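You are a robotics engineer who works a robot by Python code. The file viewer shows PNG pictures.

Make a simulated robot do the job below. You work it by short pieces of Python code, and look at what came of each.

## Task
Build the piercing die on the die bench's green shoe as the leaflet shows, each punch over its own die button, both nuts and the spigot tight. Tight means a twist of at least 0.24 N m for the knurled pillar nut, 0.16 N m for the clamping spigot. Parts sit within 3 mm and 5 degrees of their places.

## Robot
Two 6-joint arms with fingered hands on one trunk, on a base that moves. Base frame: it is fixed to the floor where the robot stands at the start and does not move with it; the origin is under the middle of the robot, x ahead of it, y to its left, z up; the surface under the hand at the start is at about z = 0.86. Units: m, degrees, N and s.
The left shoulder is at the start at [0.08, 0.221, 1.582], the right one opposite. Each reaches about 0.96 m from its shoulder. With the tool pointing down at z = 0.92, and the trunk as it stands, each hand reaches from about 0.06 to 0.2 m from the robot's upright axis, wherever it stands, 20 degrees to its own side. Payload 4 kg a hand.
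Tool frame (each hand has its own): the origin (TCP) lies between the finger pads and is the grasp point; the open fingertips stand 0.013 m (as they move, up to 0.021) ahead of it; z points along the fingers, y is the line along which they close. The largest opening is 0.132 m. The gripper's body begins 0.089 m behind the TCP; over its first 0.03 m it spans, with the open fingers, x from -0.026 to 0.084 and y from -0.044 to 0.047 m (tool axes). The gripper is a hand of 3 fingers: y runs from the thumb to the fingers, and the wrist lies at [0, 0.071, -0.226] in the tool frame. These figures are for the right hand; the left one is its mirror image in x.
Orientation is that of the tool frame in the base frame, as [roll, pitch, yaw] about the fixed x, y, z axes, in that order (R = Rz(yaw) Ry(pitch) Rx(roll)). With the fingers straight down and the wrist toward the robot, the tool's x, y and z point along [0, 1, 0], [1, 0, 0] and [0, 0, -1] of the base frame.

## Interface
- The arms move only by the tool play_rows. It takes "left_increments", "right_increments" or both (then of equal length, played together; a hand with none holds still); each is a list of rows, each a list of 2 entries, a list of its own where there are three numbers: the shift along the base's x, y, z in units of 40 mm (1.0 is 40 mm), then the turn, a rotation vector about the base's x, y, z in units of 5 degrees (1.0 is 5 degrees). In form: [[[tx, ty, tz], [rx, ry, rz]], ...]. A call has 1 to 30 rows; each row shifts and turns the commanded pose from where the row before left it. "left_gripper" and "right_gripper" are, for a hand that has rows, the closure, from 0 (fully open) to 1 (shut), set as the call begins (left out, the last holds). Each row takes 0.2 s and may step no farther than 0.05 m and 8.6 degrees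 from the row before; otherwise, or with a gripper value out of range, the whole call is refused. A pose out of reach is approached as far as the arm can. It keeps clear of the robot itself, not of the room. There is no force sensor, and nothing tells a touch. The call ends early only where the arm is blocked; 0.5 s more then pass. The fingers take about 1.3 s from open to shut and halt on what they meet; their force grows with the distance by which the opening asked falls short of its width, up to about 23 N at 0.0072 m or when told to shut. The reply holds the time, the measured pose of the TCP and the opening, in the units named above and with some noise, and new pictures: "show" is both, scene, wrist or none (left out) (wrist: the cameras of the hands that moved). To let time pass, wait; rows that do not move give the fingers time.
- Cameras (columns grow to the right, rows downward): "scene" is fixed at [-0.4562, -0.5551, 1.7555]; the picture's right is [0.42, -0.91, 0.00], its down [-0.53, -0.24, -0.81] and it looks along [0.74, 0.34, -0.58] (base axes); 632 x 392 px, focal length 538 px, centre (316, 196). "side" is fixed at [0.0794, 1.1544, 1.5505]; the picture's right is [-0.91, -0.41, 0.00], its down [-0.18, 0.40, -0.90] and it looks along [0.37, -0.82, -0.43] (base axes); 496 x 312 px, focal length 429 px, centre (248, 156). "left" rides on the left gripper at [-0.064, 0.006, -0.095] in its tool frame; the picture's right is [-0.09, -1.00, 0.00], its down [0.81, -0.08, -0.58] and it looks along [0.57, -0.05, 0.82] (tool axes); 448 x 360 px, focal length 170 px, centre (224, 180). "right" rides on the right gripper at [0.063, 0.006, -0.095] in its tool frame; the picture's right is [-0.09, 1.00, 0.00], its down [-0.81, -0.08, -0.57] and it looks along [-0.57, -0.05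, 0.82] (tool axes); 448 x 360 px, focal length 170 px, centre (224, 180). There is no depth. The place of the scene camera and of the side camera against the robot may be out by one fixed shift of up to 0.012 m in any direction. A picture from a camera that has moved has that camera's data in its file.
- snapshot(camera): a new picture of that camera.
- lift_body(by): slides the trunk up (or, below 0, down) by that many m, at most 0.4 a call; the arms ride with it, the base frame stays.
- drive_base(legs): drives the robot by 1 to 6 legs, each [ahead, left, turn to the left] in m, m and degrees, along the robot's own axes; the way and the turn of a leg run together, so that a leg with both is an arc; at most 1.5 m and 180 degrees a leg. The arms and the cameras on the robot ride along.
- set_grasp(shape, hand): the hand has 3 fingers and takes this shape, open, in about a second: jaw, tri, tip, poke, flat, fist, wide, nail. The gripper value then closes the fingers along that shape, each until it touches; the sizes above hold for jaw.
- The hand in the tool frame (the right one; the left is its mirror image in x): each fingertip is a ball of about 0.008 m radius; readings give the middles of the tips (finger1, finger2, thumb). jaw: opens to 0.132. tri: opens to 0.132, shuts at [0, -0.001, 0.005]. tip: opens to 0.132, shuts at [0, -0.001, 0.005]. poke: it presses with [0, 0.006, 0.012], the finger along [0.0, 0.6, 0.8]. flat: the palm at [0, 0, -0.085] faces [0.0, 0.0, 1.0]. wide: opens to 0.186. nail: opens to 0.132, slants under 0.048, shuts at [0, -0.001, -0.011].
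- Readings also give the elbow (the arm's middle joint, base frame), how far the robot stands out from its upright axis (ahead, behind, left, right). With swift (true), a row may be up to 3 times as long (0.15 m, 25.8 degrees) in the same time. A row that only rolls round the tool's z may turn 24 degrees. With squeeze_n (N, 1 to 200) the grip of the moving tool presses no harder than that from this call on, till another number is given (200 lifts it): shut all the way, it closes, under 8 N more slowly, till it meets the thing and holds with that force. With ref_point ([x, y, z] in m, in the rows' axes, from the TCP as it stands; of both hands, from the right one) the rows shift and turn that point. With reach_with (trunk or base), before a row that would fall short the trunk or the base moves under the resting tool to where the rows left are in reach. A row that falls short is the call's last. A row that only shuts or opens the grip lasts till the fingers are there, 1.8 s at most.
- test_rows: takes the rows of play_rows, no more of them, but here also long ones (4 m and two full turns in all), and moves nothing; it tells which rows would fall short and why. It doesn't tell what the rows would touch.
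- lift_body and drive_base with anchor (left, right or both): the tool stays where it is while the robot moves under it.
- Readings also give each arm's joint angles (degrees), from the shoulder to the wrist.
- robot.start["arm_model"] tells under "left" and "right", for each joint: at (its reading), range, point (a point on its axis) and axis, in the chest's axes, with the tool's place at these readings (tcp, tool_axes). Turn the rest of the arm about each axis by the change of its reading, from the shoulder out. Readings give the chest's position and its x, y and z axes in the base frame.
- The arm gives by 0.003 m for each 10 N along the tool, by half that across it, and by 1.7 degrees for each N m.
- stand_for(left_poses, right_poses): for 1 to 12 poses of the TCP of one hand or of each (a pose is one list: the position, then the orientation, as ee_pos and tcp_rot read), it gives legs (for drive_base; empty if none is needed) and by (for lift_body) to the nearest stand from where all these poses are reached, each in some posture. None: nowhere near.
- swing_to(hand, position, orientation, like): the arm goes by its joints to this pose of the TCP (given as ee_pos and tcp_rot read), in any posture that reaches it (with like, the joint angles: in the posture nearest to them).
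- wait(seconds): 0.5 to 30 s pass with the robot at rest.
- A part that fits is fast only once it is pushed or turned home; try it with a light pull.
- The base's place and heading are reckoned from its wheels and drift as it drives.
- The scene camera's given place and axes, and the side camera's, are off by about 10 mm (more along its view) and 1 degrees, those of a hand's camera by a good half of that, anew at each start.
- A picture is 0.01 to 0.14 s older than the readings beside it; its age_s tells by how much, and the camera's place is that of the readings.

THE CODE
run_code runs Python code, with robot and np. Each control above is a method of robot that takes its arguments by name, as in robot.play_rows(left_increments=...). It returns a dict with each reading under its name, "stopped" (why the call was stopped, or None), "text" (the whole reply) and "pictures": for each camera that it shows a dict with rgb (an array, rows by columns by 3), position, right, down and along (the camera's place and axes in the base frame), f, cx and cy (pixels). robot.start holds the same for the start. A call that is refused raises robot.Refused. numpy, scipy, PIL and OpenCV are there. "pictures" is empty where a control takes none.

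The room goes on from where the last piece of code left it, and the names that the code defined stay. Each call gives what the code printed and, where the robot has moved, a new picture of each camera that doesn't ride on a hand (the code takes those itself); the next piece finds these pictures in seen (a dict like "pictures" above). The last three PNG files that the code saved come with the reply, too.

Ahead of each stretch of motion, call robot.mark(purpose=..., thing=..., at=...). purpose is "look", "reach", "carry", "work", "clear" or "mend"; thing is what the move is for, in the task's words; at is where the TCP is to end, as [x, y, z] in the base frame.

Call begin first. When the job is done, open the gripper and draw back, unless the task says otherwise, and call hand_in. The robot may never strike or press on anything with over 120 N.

Request:
begin()

```text
The code runs in /workdir/runs/start0.
time: 0.0
left_ee_pos: [0.6883, 0.4439, 1.1307]
left_tcp_rot: [153.0, -9.4, 92.2]
left_grip_width: 0.1321
left_shape: jaw
left_fingertips: [[-0.0116, 0.0739, 0.0052], [0.0117, 0.0737, 0.0051], [0.0, -0.0752, 0.0035]]
left_joint angles: [17.8, 36.9, 0.0, 69.3, -13.7, -115.5, -19.4]
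left_elbow: [0.3213, 0.2965, 1.3043]
right_ee_pos: [0.68, -0.0633, 1.1284]
right_tcp_rot: [-179.9, 0.1, 90.0]
right_grip_width: 0.1318
right_shape: jaw
right_fingertips: [[0.0119, 0.0736, 0.0046], [-0.0118, 0.0732, 0.0047], [-0.0004, -0.0755, 0.0042]]
right_joint angles: [-13.3, 67.9, 0.0, 8.0, 9.3, -114.8, 14.2]
right_elbow: [0.4306, -0.1386, 1.4755]
trunk travel left (down, up): [-0.835, 0.005]
robot x, y, heading: [0.0024, -0.0009, -0.3]
stands out: [0.813, 0.29, 0.468, 0.305]
chest position: [0.006, 0.0019, 1.5818]
chest axes: [[1.0, 0.0, -0.0039], [0.0, 1.0, -0.001], [0.0039, 0.001, 1.0]]
at 0 s; pictures: scene, side
```

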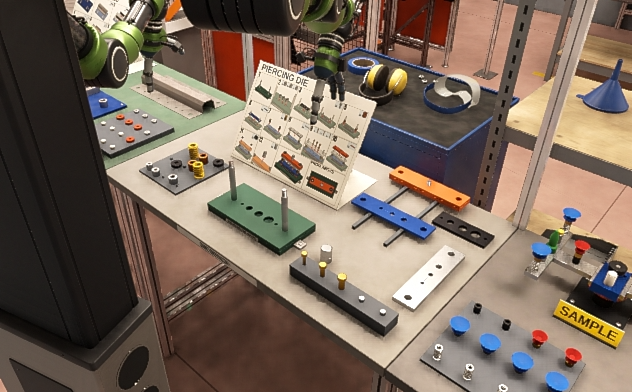

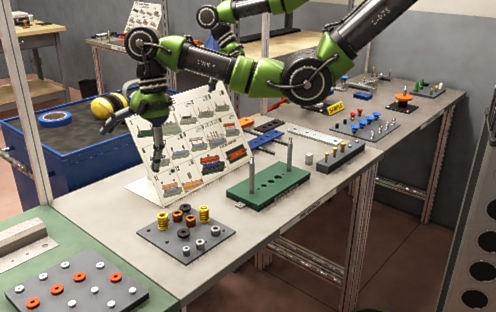

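```python
from PIL import Image
import cv2
print(robot.start.keys())
print(robot.start['arm_model'])
def save(img,name,s=2,box=None):
    a=img['rgb'] if isinstance(img,dict) else img
    im=Image.fromarray(np.asarray(a).astype(np.uint8))
    if box: im=im.crop(box)
    im=im.resize((int(im.width*s),int(im.height*s)),Image.LANCZOS)
    im.save(name)
P={}
for c in ['left','right','scene','side']:
    r=robot.snapshot(camera=c)
    P[c]=r['pictures'][c]
    print(c,{k:v for k,v in P[c].items() if k!='rgb'})
save(P['left'],'l.png',2.5);save(P['right'],'r.png',2.5);save(P['scene'],'s.png',4,(120,40,520,360))
```

```text
dict_keys(['stopped', 'text', 'time', 'left_ee_pos', 'left_tcp_rot', 'left_grip_width', 'left_shape', 'left_fingertips', 'left_joint angles', 'left_elbow', 'right_ee_pos', 'right_tcp_rot', 'right_grip_width', 'right_shape', 'right_fingertips', 'right_joint angles', 'right_elbow', 'trunk travel left (down, up)', 'robot x, y, heading', 'stands out', 'chest position', 'chest axes', 'pictures', 'arm_model'])
{'left': {'at': [17.84, 36.9, 0.0, 69.35, -13.66, -115.53, -19.37], 'range': [[-107.0, 107.0], [-66.0, 124.0], [0.0, 0.0], [2.0, 147.0], [-164.0, 164.0], [-115.0, 115.0], [-172.0, 172.0]], 'point': [[0.0734, 0.2192, 0.1043], [0.0738, 0.2193, 0.0007], [0.1385, 0.2401, -0.089], [0.3181, 0.2978, -0.2754], [0.4282, 0.3333, -0.2808], [0.6405, 0.4016, -0.2148], [0.625, 0.4123, -0.2822]], 'axis': [[-0.0039, -0.001, 1.0], [0.3064, -0.9519, 0.0003], [0.0, 0.0, 0.0], [0.3064, -0.9519, 0.0003], [-0.9128, -0.2939, -0.2836], [0.3615, -0.9045, -0.2262], [0.2219, -0.1521, 0.9631]], 'slides': [False, False, False, False, False, False, False], 'tcp': [0.6806, 0.4417, -0.4443], 'tool_axes': [[-0.0406, 0.9855, 0.165], [0.8889, -0.0398, 0.4563], [0.4563, 0.1652, -0.8744]]}, 'right':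 {'at': [-13.27, 67.94, 0.0, 8.04, 9.32, -114.81, 14.2], 'range': [[-107.0, 107.0], [-66.0, 124.0], [0.0, 0.0], [2.0, 147.0], [-164.0, 164.0], [-115.0, 115.0], [-172.0, 172.0]], 'point': [[0.0734, -0.2225, 0.1038], [0.0738, -0.2224, 0.0002], [0.1755, -0.1984, -0.0416], [0.4264, -0.1392, -0.104], [0.521, -0.1169, -0.1669], [0.7408, -0.0651, -0.2223], [0.6962, -0.065, -0.2762]], 'axis': [[0.0039, 0.001, -1.0], [0.2295, -0.9733, -0.0001], [0.0, 0.0, 0.0], [0.2295, -0.9733, -0.0001], [0.9453, 0.2229, -0.2383], [0.1889, -0.9693, -0.1573], [-0.6381, 0.0006, -0.77]], 'slides': [False, False, False, False, False, False, False], 'tcp': [0.6715, -0.0649, -0.4484], 'tool_axes': [[-0.0001, 1.0, 0.0008], [1.0, 0.0001, 0.0061], [0.0061, 0.0008, -1.0]]}}
left {'position': array([0.656 , 0.3663, 1.2066]), 'right': array([-0.8852, -0.0522, -0.4623]), 'down': array([-0.3575,  0.7124,  0.6039]), 'along': array([ 0.2978,  0.6998, -0.6493]), 'f': 170.2, 'cx': 224.0, 'cy': 180.0, 'age_s': 0.038}
right {'position': array([6.867e-01, 3.000e-04, 1.225e+00]), 'right': array([ 9.958e-01, -9.140e-02, -9.000e-04]), 'down': array([-0.0742, -0.8138,  0.5764]), 'along': array([-0.0535, -0.5739, -0.8172]), 'f': 170.2, 'cx': 224.0, 'cy': 180.0, 'age_s': 0.04}
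scene {'position': array([-0.4562, -0.5551,  1.7555]), 'right': array([ 0.4157, -0.9095,  0.    ]), 'down': array([-0.5309, -0.2427, -0.8119]), 'along': array([ 0.7384,  0.3375, -0.5838]), 'f': 538.5, 'cx': 316.0, 'cy': 196.0, 'age_s': 0.083}
side {'position': array([0.0794, 1.1544, 1.5505]), 'right': array([-0.9126, -0.4088,  0.    ]), 'down': array([-0.1771,  0.3955, -0.9012]), 'along': array([ 0.3684, -0.8225, -0.4333]), 'f': 428.6, 'cx': 248.0, 'cy': 156.0, 'age_s': 0.064}
at 0 s; pictures: l.png, r.png, s.png
```

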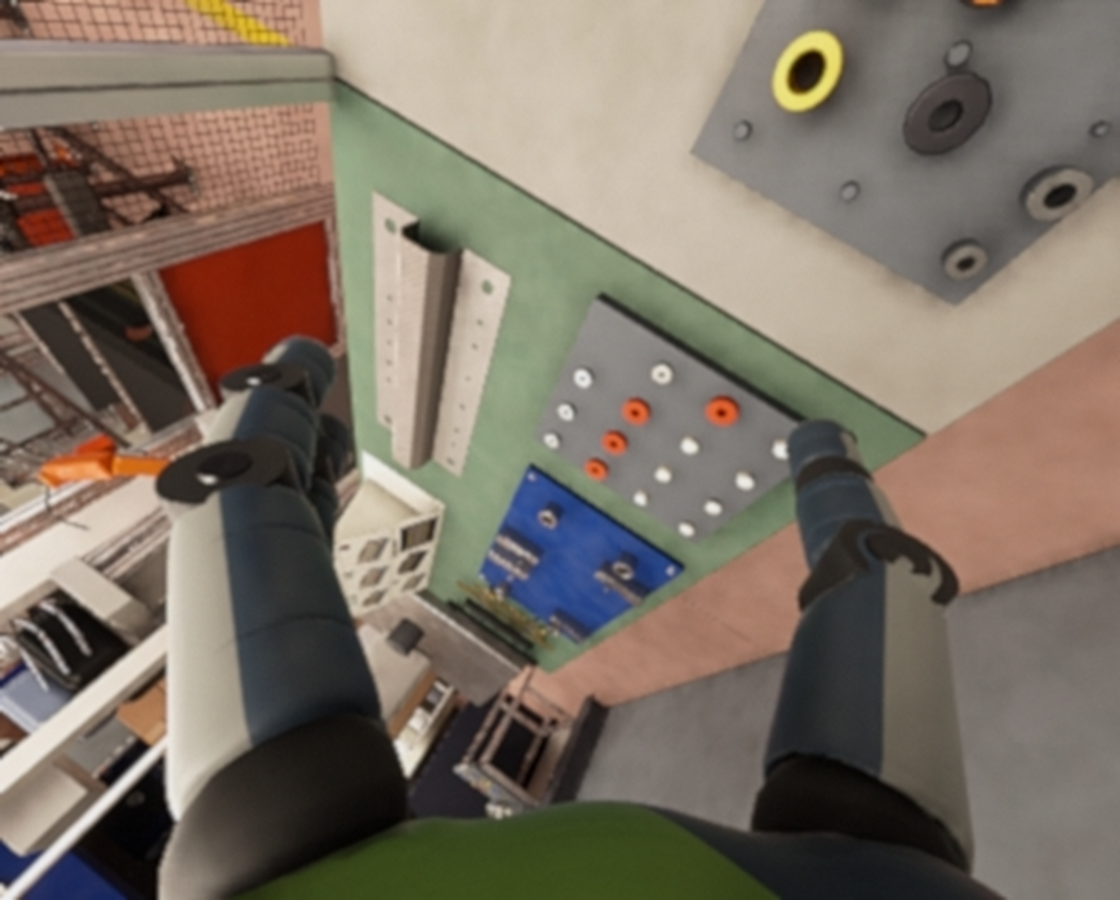

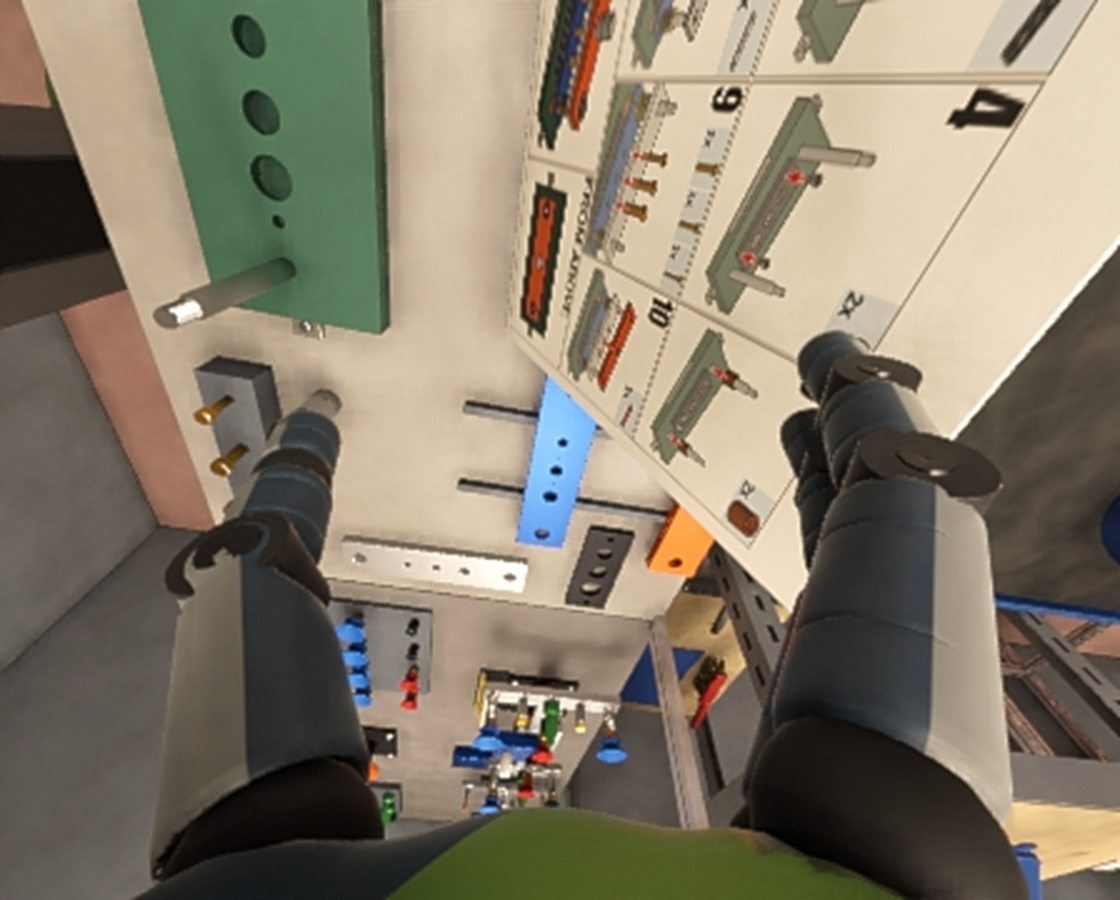

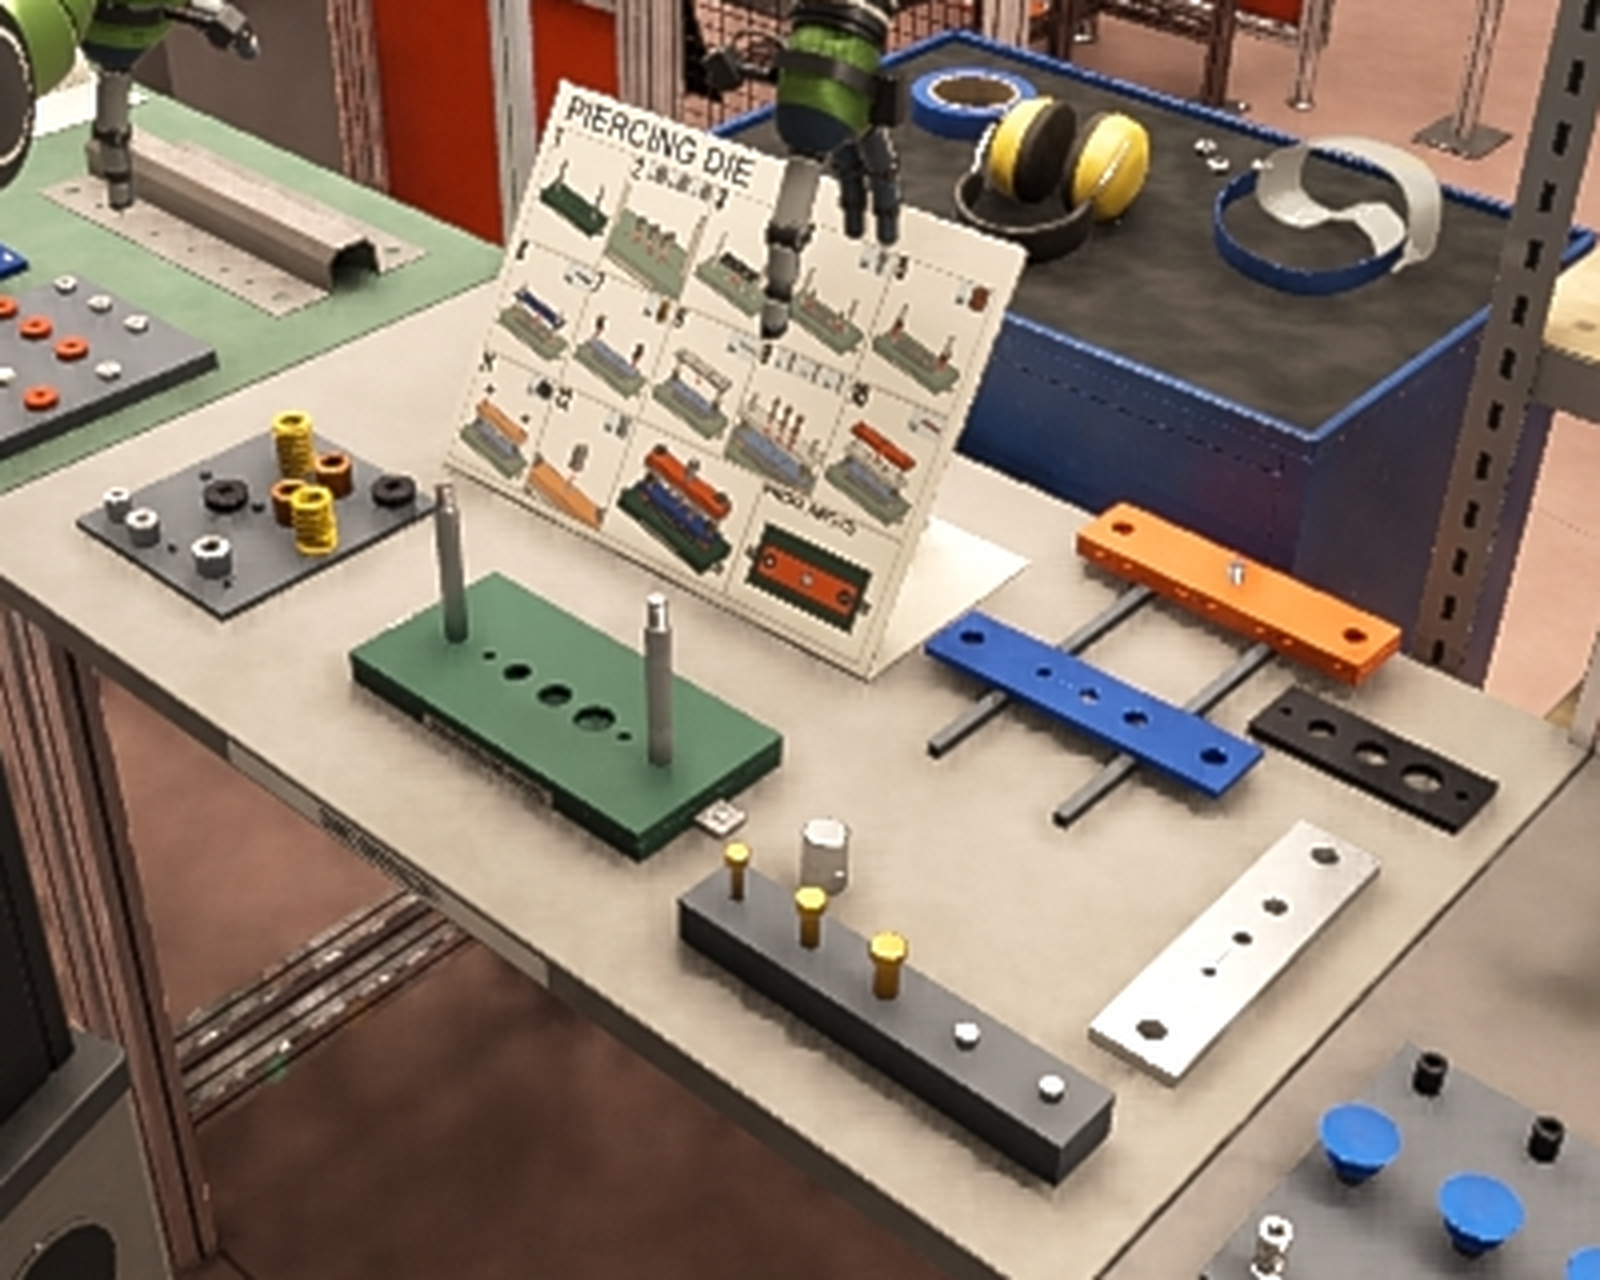

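```python
def snap(c,n=1):
    acc=None
    for i in range(n):
        r=robot.snapshot(camera=c); p=r['pictures'][c]
        a=p['rgb'].astype(np.float32)
        acc=a if acc is None else acc+a
    p=dict(p); p['rgb']=np.clip(acc/n,0,255); p['r']={k:v for k,v in r.items() if k not in('pictures','text')}
    return p
P0={c:snap(c,8) for c in ['left','right','scene','side']}
save(P0['scene'],'s.png',8,(220,50,390,220));save(P0['side'],'d.png',8,(120,75,270,215));save(P0['side'],'d2.png',6,(120,110,380,280))
```

```text
at 0 s; pictures: s.png, d.png, d2.png
```

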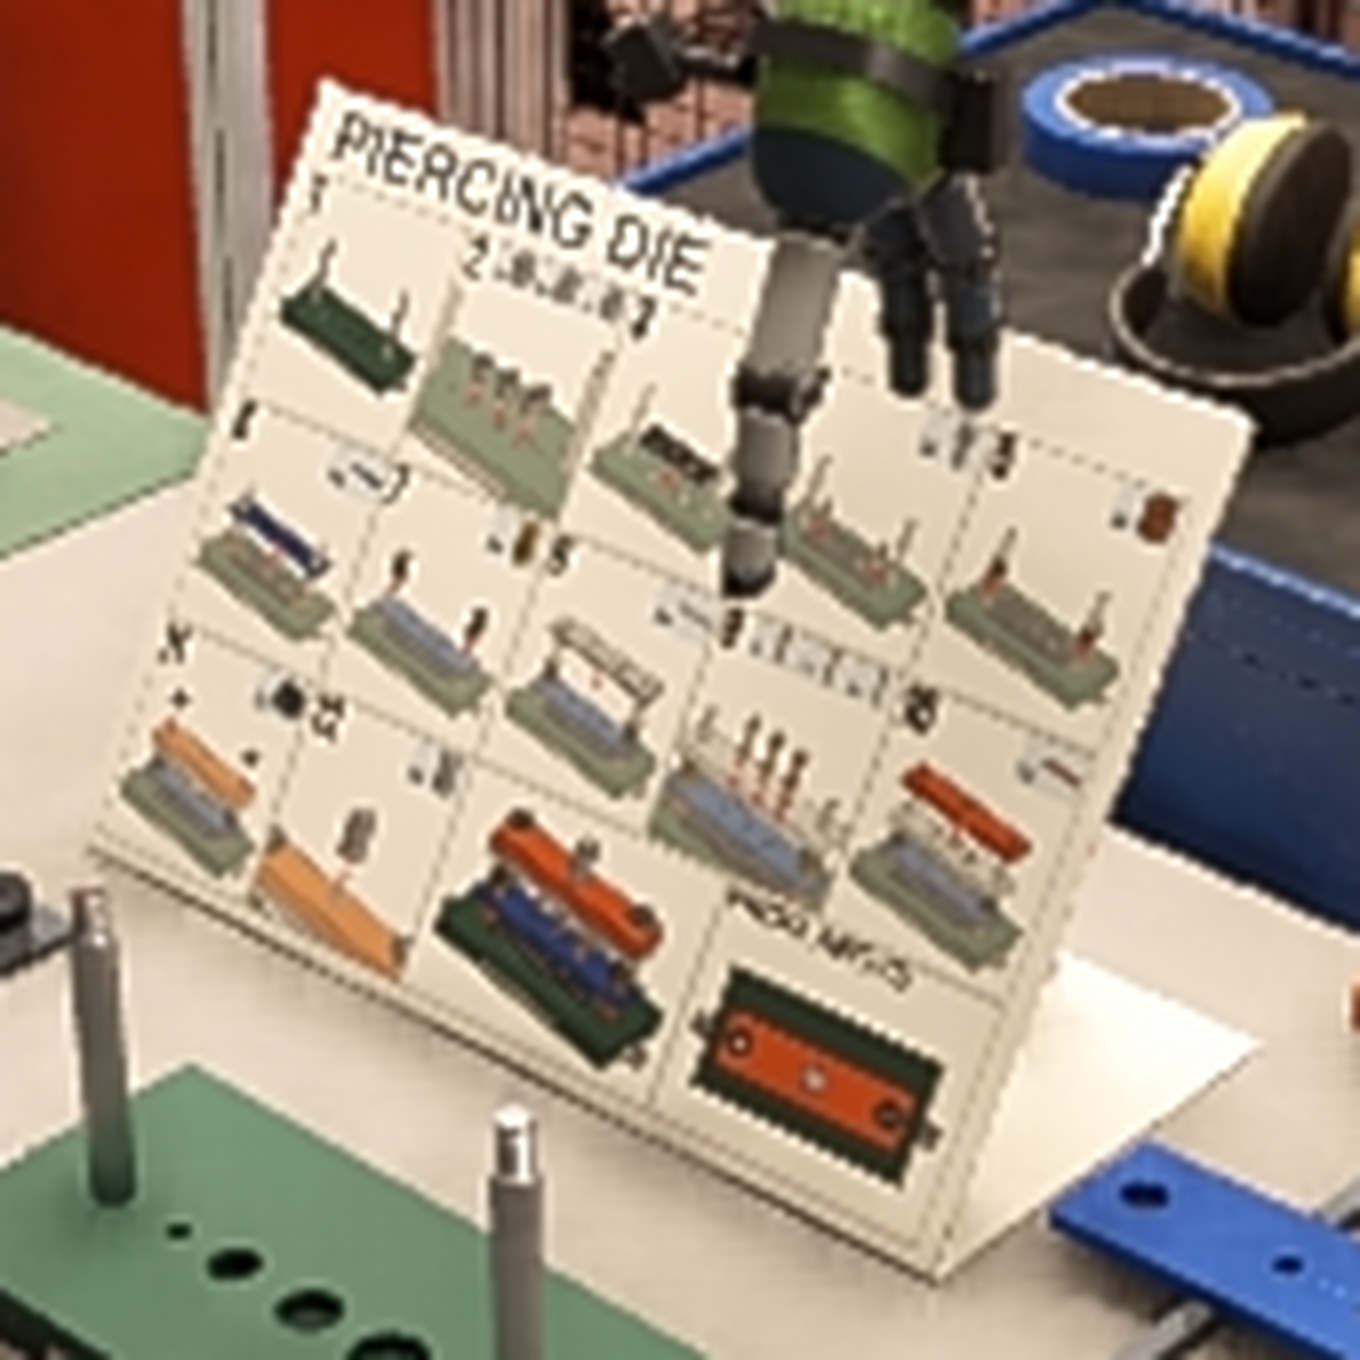

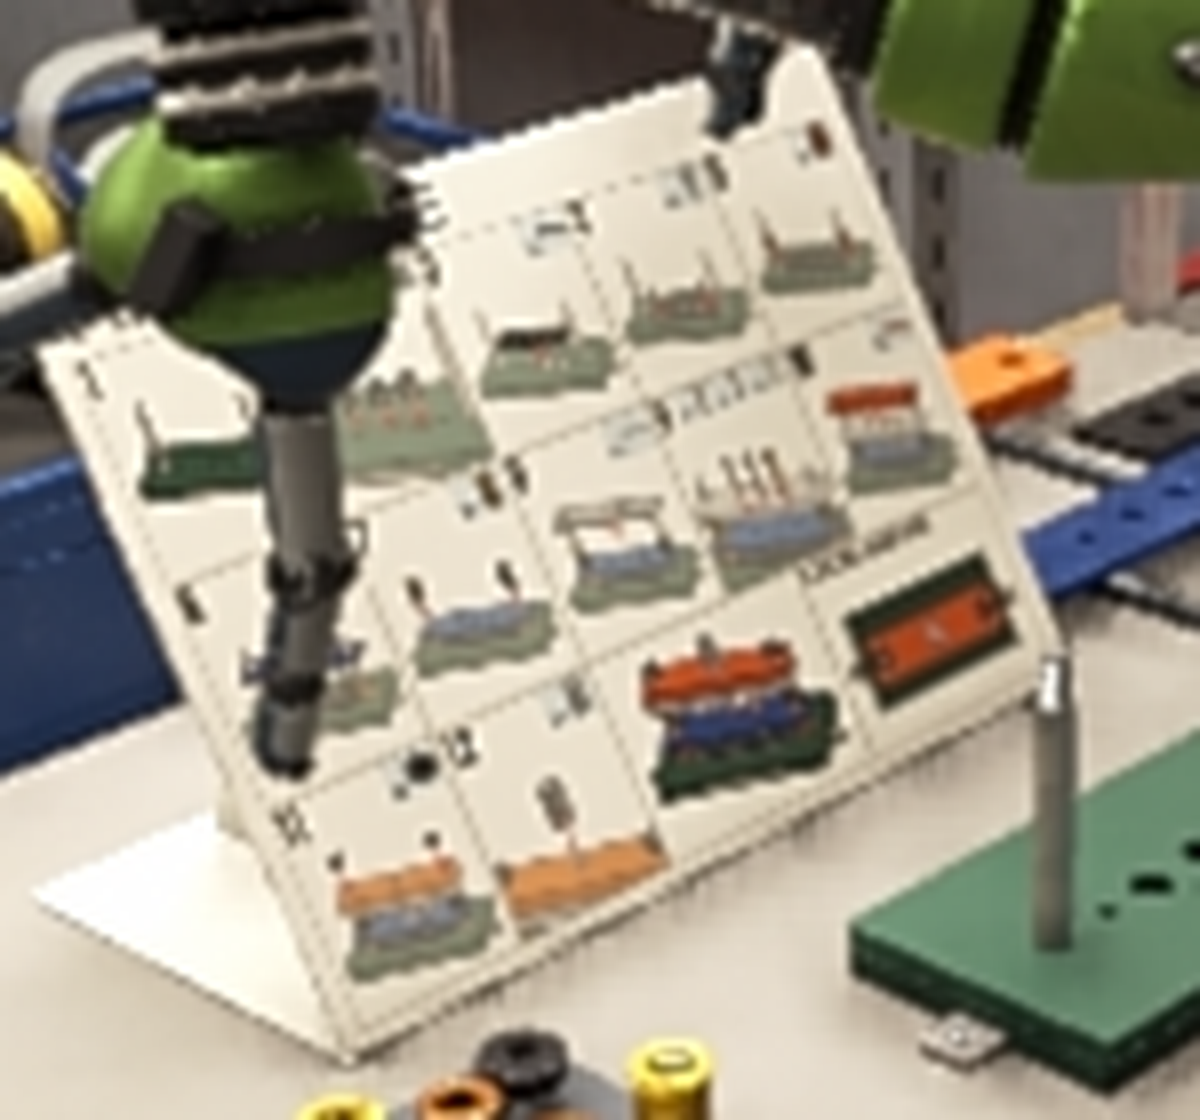

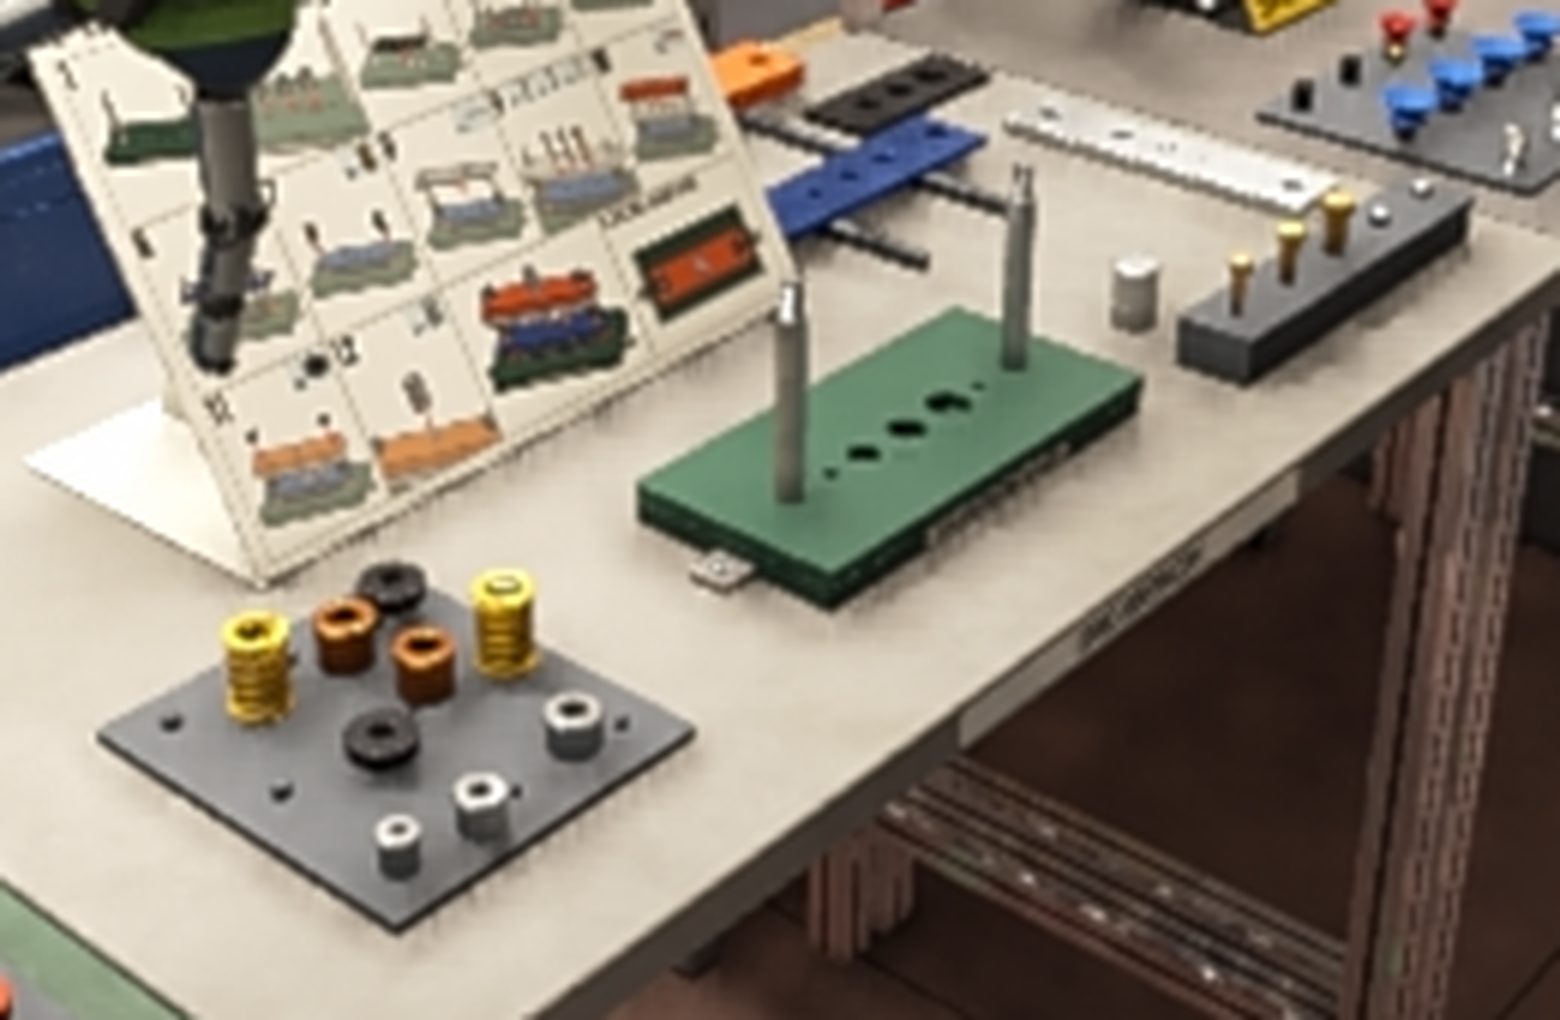

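```python
from scipy.spatial.transform import Rotation as Rot
np.set_printoptions(precision=4,suppress=True,linewidth=160)
def ray(p,u,v):
    d=np.array(p['along'])+(u-p['cx'])/p['f']*np.array(p['right'])+(v-p['cy'])/p['f']*np.array(p['down'])
    return np.array(p['position']),d/np.linalg.norm(d)
def onz(p,u,v,z):
    o,d=ray(p,u,v); return o+d*(z-o[2])/d[2]
def proj(p,X):
    X=np.asarray(X)-np.array(p['position'])
    zc=X@np.array(p['along'])
    return np.stack([p['cx']+p['f']*(X@np.array(p['right']))/zc,p['cy']+p['f']*(X@np.array(p['down']))/zc],-1)
def tri(obs):
    A=np.zeros((3,3));b=np.zeros(3)
    for p,u,v in obs:
        o,d=ray(p,u,v);M=np.eye(3)-np.outer(d,d);A+=M;b+=M@o
    X=np.linalg.solve(A,b)
    return X,[np.round(proj(p,X)-[u,v],1) for p,u,v in obs]
S=P0['scene'];D=P0['side']
def s_(x,y): return (S,120+x/4,40+y/4)
def d_(x,y): return (D,120+x/6,110+y/6)
pts={'pillarL top':[(445,487),(790,283)],'pillarR top':[(657,600),(1021,168)],'pillarL base':[(456,636),(790,497)],'pillarR base':[(660,760),(1015,365)],
'hole s':[(517,671),(863,453)],'hole m':[(555,694),(906,428)],'hole l':[(594,718),(948,402)],
'shoe c1':[(351,653),(832,575)],'shoe c2':[(497,574),(640,488)],'shoe c3':[(782,739),(957,309)],'shoe c4':[(638,833),(1143,378)],
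'btn s':[(117,497),(398,828)],'btn m':[(142,519),(480,788)],'btn l':[(211,547),(574,708)],
'nut1':[(225,491),(381,732)],'nut2':[(394,486),(392,578)],'spr1':[(293,421),(257,630)],'spr2':[(313,497),(504,585)],
'sp1':[(333,462),(345,615)],'sp2':[(291,491),(424,645)],'spigot':[(826,829),(1135,266)],
'p s':[(737,851),(1240,262)],'p m':[(811,897),(1290,232)],'p l':[(888,944),(1338,200)],'dow1':[(966,1030),(1380,210)],'dow2':[(1051,1083),(1422,186)],
'white near':[(1152,1029),(1293,185)],'white far':[(1325,855),(1050,113)],'blue R':[(1214,756),(936,130)],'black L':[(1422,778),(933,73)],'leaf BL':[(443,468),(265,582)]}
for k,(a,b) in pts.items():
    X,e=tri([s_(*a),d_(*b)]);print(k,X,e)
for k,a in {'blue L':(972,637),'org L':(1122,527),'org R':(1354,636),'org stud':(1236,573),'black h1':(1286,711),'black h2':(1462,796),'leafBR':(868,680)}.items():
    print(k,onz(*s_(*a),0.875))
```

```text
pillarL top [0.5255 0.1352 1.0138] [array([-0.3,  0.8]), array([-0.4, -0.6])]
pillarR top [ 0.4714 -0.0466  1.0121] [array([-0.3,  0.9]), array([-0.4, -0.6])]
pillarL base [0.5237 0.1377 0.896 ] [array([-0.2,  0.5]), array([-0.3, -0.4])]
pillarR base [ 0.4684 -0.0465  0.8929] [array([-0. ,  0.1]), array([-0. , -0.1])]
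hole s [0.5076 0.0807 0.8953] [array([-0.2,  0.5]), array([-0.2, -0.4])]
hole m [0.4972 0.046  0.8946] [array([-0.2,  0.4]), array([-0.2, -0.3])]
hole l [0.4865 0.0108 0.8945] [array([-0.1,  0.2]), array([-0.1, -0.2])]
shoe c1 [0.4783 0.1926 0.8944] [array([-0.4,  0.8]), array([-0.5, -0.7])]
shoe c2 [0.601  0.1527 0.8924] [array([-0.5,  1.1]), array([-0.6, -0.9])]
shoe c3 [ 0.5241 -0.1056  0.8891] [array([-0. ,  0.1]), array([ 0., -0.])]
shoe c4 [ 0.4016 -0.0653  0.8911] [array([-0.2,  0.5]), array([-0.2, -0.3])]
btn s [0.5595 0.4508 0.903 ] [array([-0.4,  0.8]), array([-0.6, -0.9])]
btn m [0.5425 0.4147 0.9033] [array([-0.4,  0.9]), array([-0.6, -0.9])]
btn l [0.5344 0.3478 0.9023] [array([-0.4,  0.9]), array([-0.6, -0.9])]
nut1 [0.6062 0.3899 0.8967] [array([-0.5,  1. ]), array([-0.7, -1. ])]
nut2 [0.6675 0.2809 0.8952] [array([-0.3,  0.8]), array([-0.5, -0.8])]
spr1 [0.6776 0.3753 0.9216] [array([-0.5,  1.2]), array([-0.8, -1.3])]
spr2 [0.5951 0.2999 0.9216] [array([-0.4,  1. ]), array([-0.6, -1. ])]
sp1 [0.6617 0.3302 0.9061] [array([-0.4,  1. ]), array([-0.6, -1. ])]
sp2 [0.6162 0.3362 0.9054] [array([-0.4,  0.9]), array([-0.6, -0.9])]
spigot [ 0.4391 -0.1732  0.9043] [array([-0.1,  0.2]), array([-0.1, -0.2])]
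p s [ 0.3718 -0.1468  0.9314] [array([-0.1,  0.3]), array([-0.1, -0.2])]
p m [ 0.3561 -0.2002  0.9302] [array([-0.1,  0.2]), array([-0. , -0.1])]
p l [ 0.3399 -0.2536  0.931 ] [array([ 0.1, -0.2]), array([0.1, 0.1])]
dow1 [ 0.3231 -0.307   0.9049] [array([ 0.3, -0.6]), array([0.3, 0.3])]
dow2 [ 0.3081 -0.3601  0.9026] [array([ 0.2, -0.5]), array([0.2, 0.2])]
white near [ 0.3948 -0.3919  0.8746] [array([ 0.3, -0.6]), array([0.3, 0.3])]
white far [ 0.5794 -0.446   0.8742] [array([ 0.3, -0.8]), array([0.3, 0.4])]
blue R [ 0.6323 -0.361   0.8843] [array([ 0.3, -0.8]), array([0.3, 0.5])]
black L [ 0.6811 -0.4854  0.8731] [array([ 0.4, -1.1]), array([0.4, 0.6])]
leaf BL [0.7381 0.2832 0.8735] [array([-0. ,  0.1]), array([-0. , -0.1])]
blue L [ 0.6977 -0.1712  0.875 ]
org L [ 0.8753 -0.2241  0.875 ]
org R [ 0.8091 -0.4122  0.875 ]
org stud [ 0.851  -0.3174  0.875 ]
black h1 [ 0.706  -0.3898  0.875 ]
black h2 [ 0.6662 -0.5119  0.875 ]
leafBR [ 0.6221 -0.1246  0.875 ]
at 0 s; pictures: none, as the robot has not moved
```

```python
from scipy.optimize import least_squares
AM=robot.start['arm_model']
print(robot.start['text'][:1500])
JI=[0,1,3,4,5,6]
def rodr(a,t):
    K=np.array([[0,-a[2],a[1]],[a[2],0,-a[0]],[-a[1],a[0],0]]);return np.eye(3)+np.sin(t)*K+(1-np.cos(t))*K@K
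def fk(h,q,pts=False):
    m=AM[h];R=np.eye(3);t=np.zeros(3);out=[];ax=[]
    for k,j in enumerate(JI):
        a=np.array(m['axis'][j]);a=a/np.linalg.norm(a);p=np.array(m['point'][j])
        out.append(R@p+t);ax.append(R@a)
        Rj=rodr(a,np.radians(q[k]-m['at'][j]))
        t=t+R@(p-Rj@p);R=R@Rj
    T=R@np.array(m['tcp'])+t;A=R@np.array(m['tool_axes']).T
    return (T,A,out,ax) if pts else (T,A)
for h in AM:
    q=[AM[h]['at'][j] for j in JI];T,A=fk(h,q)
    print(T,A,Rot.from_euler('xyz',robot.start[h+'_tcp_rot'],degrees=True).as_matrix())
def Rdown(ydir):
    a=np.radians(ydir);y=np.array([np.cos(a),np.sin(a),0]);z=np.array([0,0,-1.]);return np.stack([np.cross(y,z),y,z],1)
LIM=np.array([AM['left']['range'][j] for j in JI])
def ik(h,p,R,chest,q0,it=60):
    q=np.array(q0,float);p=np.array(p)-chest
    for i in range(it):
        T,A,o,ax=fk(h,q,True)
        e=np.r_[p-T,0.3*Rot.from_matrix(R@A.T).as_rotvec()]
        if np.linalg.norm(e)<1e-5:break
        J=np.array([np.r_[np.cross(ax[k],T-o[k]),0.3*ax[k]] for k in range(6)]).T
        dq=np.degrees(np.linalg.solve(J.T@J+1e-5*np.eye(6),J.T@e))
        q+=dq*min(1,20/np.abs(dq).max())
    return q,np.linalg.norm(e)
def okq(q,m=0): return bool(np.all(q>=LIM[:,0]+m)&np.all(q<=LIM[:,1]-m))
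def sweep(h,p,hz,step=15,base=(0.006,0.002)):
    chest=np.array([base[0],base[1],hz])
    for yd in range(-180,180,step):
        q,e=ik(h,p,Rdown(yd),chest,[0,70,50,0,-90,0 if abs(yd)<90 else (np.sign(yd)*120*(1))])
        q[3]=(q[3]+180)%360-180;q[5]=(q[5]+180)%360-180
        print(yd,np.round(q),round(e,4),okq(q))
for hz in (1.45,1.35):
    print('hz',hz);sweep('right',[0.497,0.046,0.92],hz)
```

```text
time: 0.0
left_ee_pos: [0.6883, 0.4439, 1.1307]
left_tcp_rot: [153.0, -9.4, 92.2]
left_grip_width: 0.1321
left_shape: jaw
left_fingertips: [[-0.0116, 0.0739, 0.0052], [0.0117, 0.0737, 0.0051], [0.0, -0.0752, 0.0035]]
left_joint angles: [17.8, 36.9, 0.0, 69.3, -13.7, -115.5, -19.4]
left_elbow: [0.3213, 0.2965, 1.3043]
right_ee_pos: [0.68, -0.0633, 1.1284]
right_tcp_rot: [-179.9, 0.1, 90.0]
right_grip_width: 0.1318
right_shape: jaw
right_fingertips: [[0.0119, 0.0736, 0.0046], [-0.0118, 0.0732, 0.0047], [-0.0004, -0.0755, 0.0042]]
right_joint angles: [-13.3, 67.9, 0.0, 8.0, 9.3, -114.8, 14.2]
right_elbow: [0.4306, -0.1386, 1.4755]
trunk travel left (down, up): [-0.835, 0.005]
robot x, y, heading: [0.0024, -0.0009, -0.3]
stands out: [0.813, 0.29, 0.468, 0.305]
chest position: [0.006, 0.0019, 1.5818]
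chest axes: [[1.0, 0.0, -0.0039], [0.0, 1.0, -0.001], [0.0039, 0.001, 1.0]]
[ 0.6806  0.4417 -0.4443] [[-0.0406  0.8889  0.4563]
 [ 0.9855 -0.0398  0.1652]
 [ 0.165   0.4563 -0.8744]] [[-0.0379  0.8932  0.4481]
 [ 0.9858 -0.0399  0.1628]
 [ 0.1633  0.4479 -0.879 ]]
[ 0.6715 -0.0649 -0.4484] [[-0.0001  1.      0.0061]
 [ 1.      0.0001  0.0008]
 [ 0.0008  0.0061 -1.    ]] [[ 0.      1.     -0.0017]
 [ 1.     -0.     -0.0017]
 [-0.0017 -0.0017 -1.    ]]
hz 1.45
-180 [ -38.    9.   97.  -24.  -74. -142.] 0.0 True
-165 [ -35.    8.   99.  -14.  -69. -159.] 0.0 True
-150 [ -33.    7.   99.   -2.  -67. -177.] 0.0 False
-135 [-31.   7.  99.  10. -68. 165.] 0.0 True
-120 [-28.   9.  98.  21. -72. 148.] 0.0 True
-105 [-26.  10.  95.  30. -78. 133.] 0.0 True
-90 [-25.  13.  92.  36. -86. 119.] 0.0 True
-75 [-24.  15.  88.  40. -95. 106.] 0.0 True
-60 [ -24.   18.   84.   41. -103.   94.] 0.0 True
-45 [ -25.   21.   80.   41. -112.   82.] 0.0 True
-30 [ -26.   24.   76.   38. -119.   69.] 0.0 False
-15 [ -27.   26.   72.   32. -126.   55.] 0.0 False
0 [ -29.   28.   69.   24. -131.   39.] 0.0 False
15 [ -30.   29.   67.   14. -135.   22.] 0.0 False
30 [ -32.   30.   66.    2. -136.    3.] 0.0 False
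45 [ -34.   30.   67.  -10. -136.  -15.] 0.0 False
60 [ -36.   29.   68.  -21. -133.  -33.] 0.0 False
75 [ -38.   27.   71.  -30. -128.  -50.] 0.0 False
90 [ -39.   25.   75.  -36. -122.  -64.] 0.0 False
105 [ -40.   22.   79.  -40. -114.  -78.] 0.0 True
120 [ -41.   19.   83.  -41. -106.  -90.] 0.0 True
135 [ -41.   16.   87.  -40.  -98. -102.] 0.0 True
150 [ -40.   14.   91.  -37.  -89. -114.] 0.0 True
165 [ -39.   11.   94.  -32.  -81. -128.] 0.0 True
hz 1.35
-180 [ -38.   14.  108.  -23.  -89. -149.] 0.0 True
-165 [ -35.   13.  110.  -13.  -85. -163.] 0.0 True
-150 [ -33.   12.  111.   -2.  -83. -177.] 0.0 False
-135 [-31.  12. 110.   9. -84. 168.] 0.0 True
-120 [-28.  13. 109.  20. -87. 154.] 0.0 True
-105 [-26.  15. 107.  29. -92. 140.] 0.0 True
-90 [-25.  17. 103.  36. -99. 128.] 0.0 True
-75 [ -24.   19.  100.   41. -107.  116.] 0.0 True
-60 [ -24.   22.   96.   45. -115.  105.] 0.0 True
-45 [ -25.   25.   92.   46. -123.   94.] 0.0 False
-30 [ -26.   27.   88.   45. -131.   81.] 0.0 False
-15 [ -27.   29.   84.   40. -138.   67.] 0.0 False
0 [ -29.   31.   82.   32. -145.   50.] 0.0 False
15 [ -30.   32.   80.   20. -149.   29.] 0.0 False
30 [ -32.   32.   79.    3. -152.    4.] 0.0 False
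45 [ -34.   32.   79.  -14. -151.  -21.] 0.0 False
60 [ -36.   31.   81.  -28. -147.  -43.] 0.0 False
75 [ -38.   30.   83.  -38. -141.  -61.] 0.0 False
90 [ -39.   28.   87.  -43. -133.  -77.] 0.0 False
105 [ -40.   26.   90.  -46. -126.  -89.] 0.0 False
120 [ -41.   23.   94.  -45. -118. -101.] 0.0 False
135 [ -41.   20.   99.  -43. -109. -113.] 0.0 True
150 [ -40.   18.  102.  -38. -102. -124.] 0.0 True
165 [ -39.   16.  106.  -31.  -95. -136.] 0.0 True
at 0 s; pictures: none, as the robot has not moved
```

```python
def grid(p,name,box,s=8,step=10,pts=None,gamma=1.0):
    a=np.clip(255*(np.asarray(p['rgb'],float)/255)**gamma,0,255).astype(np.uint8)
    x0,y0,x1,y1=box
    M=np.array([[s,0,-x0*s],[0,s,-y0*s]],float)   # pixel centre (u,v) -> ((u-x0)s,(v-y0)s)
    im=cv2.warpAffine(a,M,(int((x1-x0)*s),int((y1-y0)*s)),flags=cv2.INTER_CUBIC)
    if step:
        for u in range(int(np.ceil(x0/step))*step,x1,step):
            X=int((u-x0)*s);cv2.line(im,(X,0),(X,8),(0,255,255),1);cv2.putText(im,str(u),(X+2,20),0,0.4,(0,255,255),1)
        for v in range(int(np.ceil(y0/step))*step,y1,step):
            Y=int((v-y0)*s);cv2.line(im,(0,Y),(8,Y),(0,255,255),1);cv2.putText(im,str(v),(10,Y+4),0,0.4,(0,255,255),1)
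    if pts is not None:
        for q in np.reshape(pts,(-1,2)):
            cv2.circle(im,(int(round((q[0]-x0)*s*16)),int(round((q[1]-y0)*s*16))),20,(255,0,255),-1,cv2.LINE_AA,4)
    Image.fromarray(im).save(name)
grid(P0['right'],'a.png',(40,0,180,200),6);grid(P0['right'],'b.png',(120,140,300,260),8);grid(S,'c.png',(280,150,510,345),6)
```

```text
at 0 s; pictures: a.png, b.png, c.png
```

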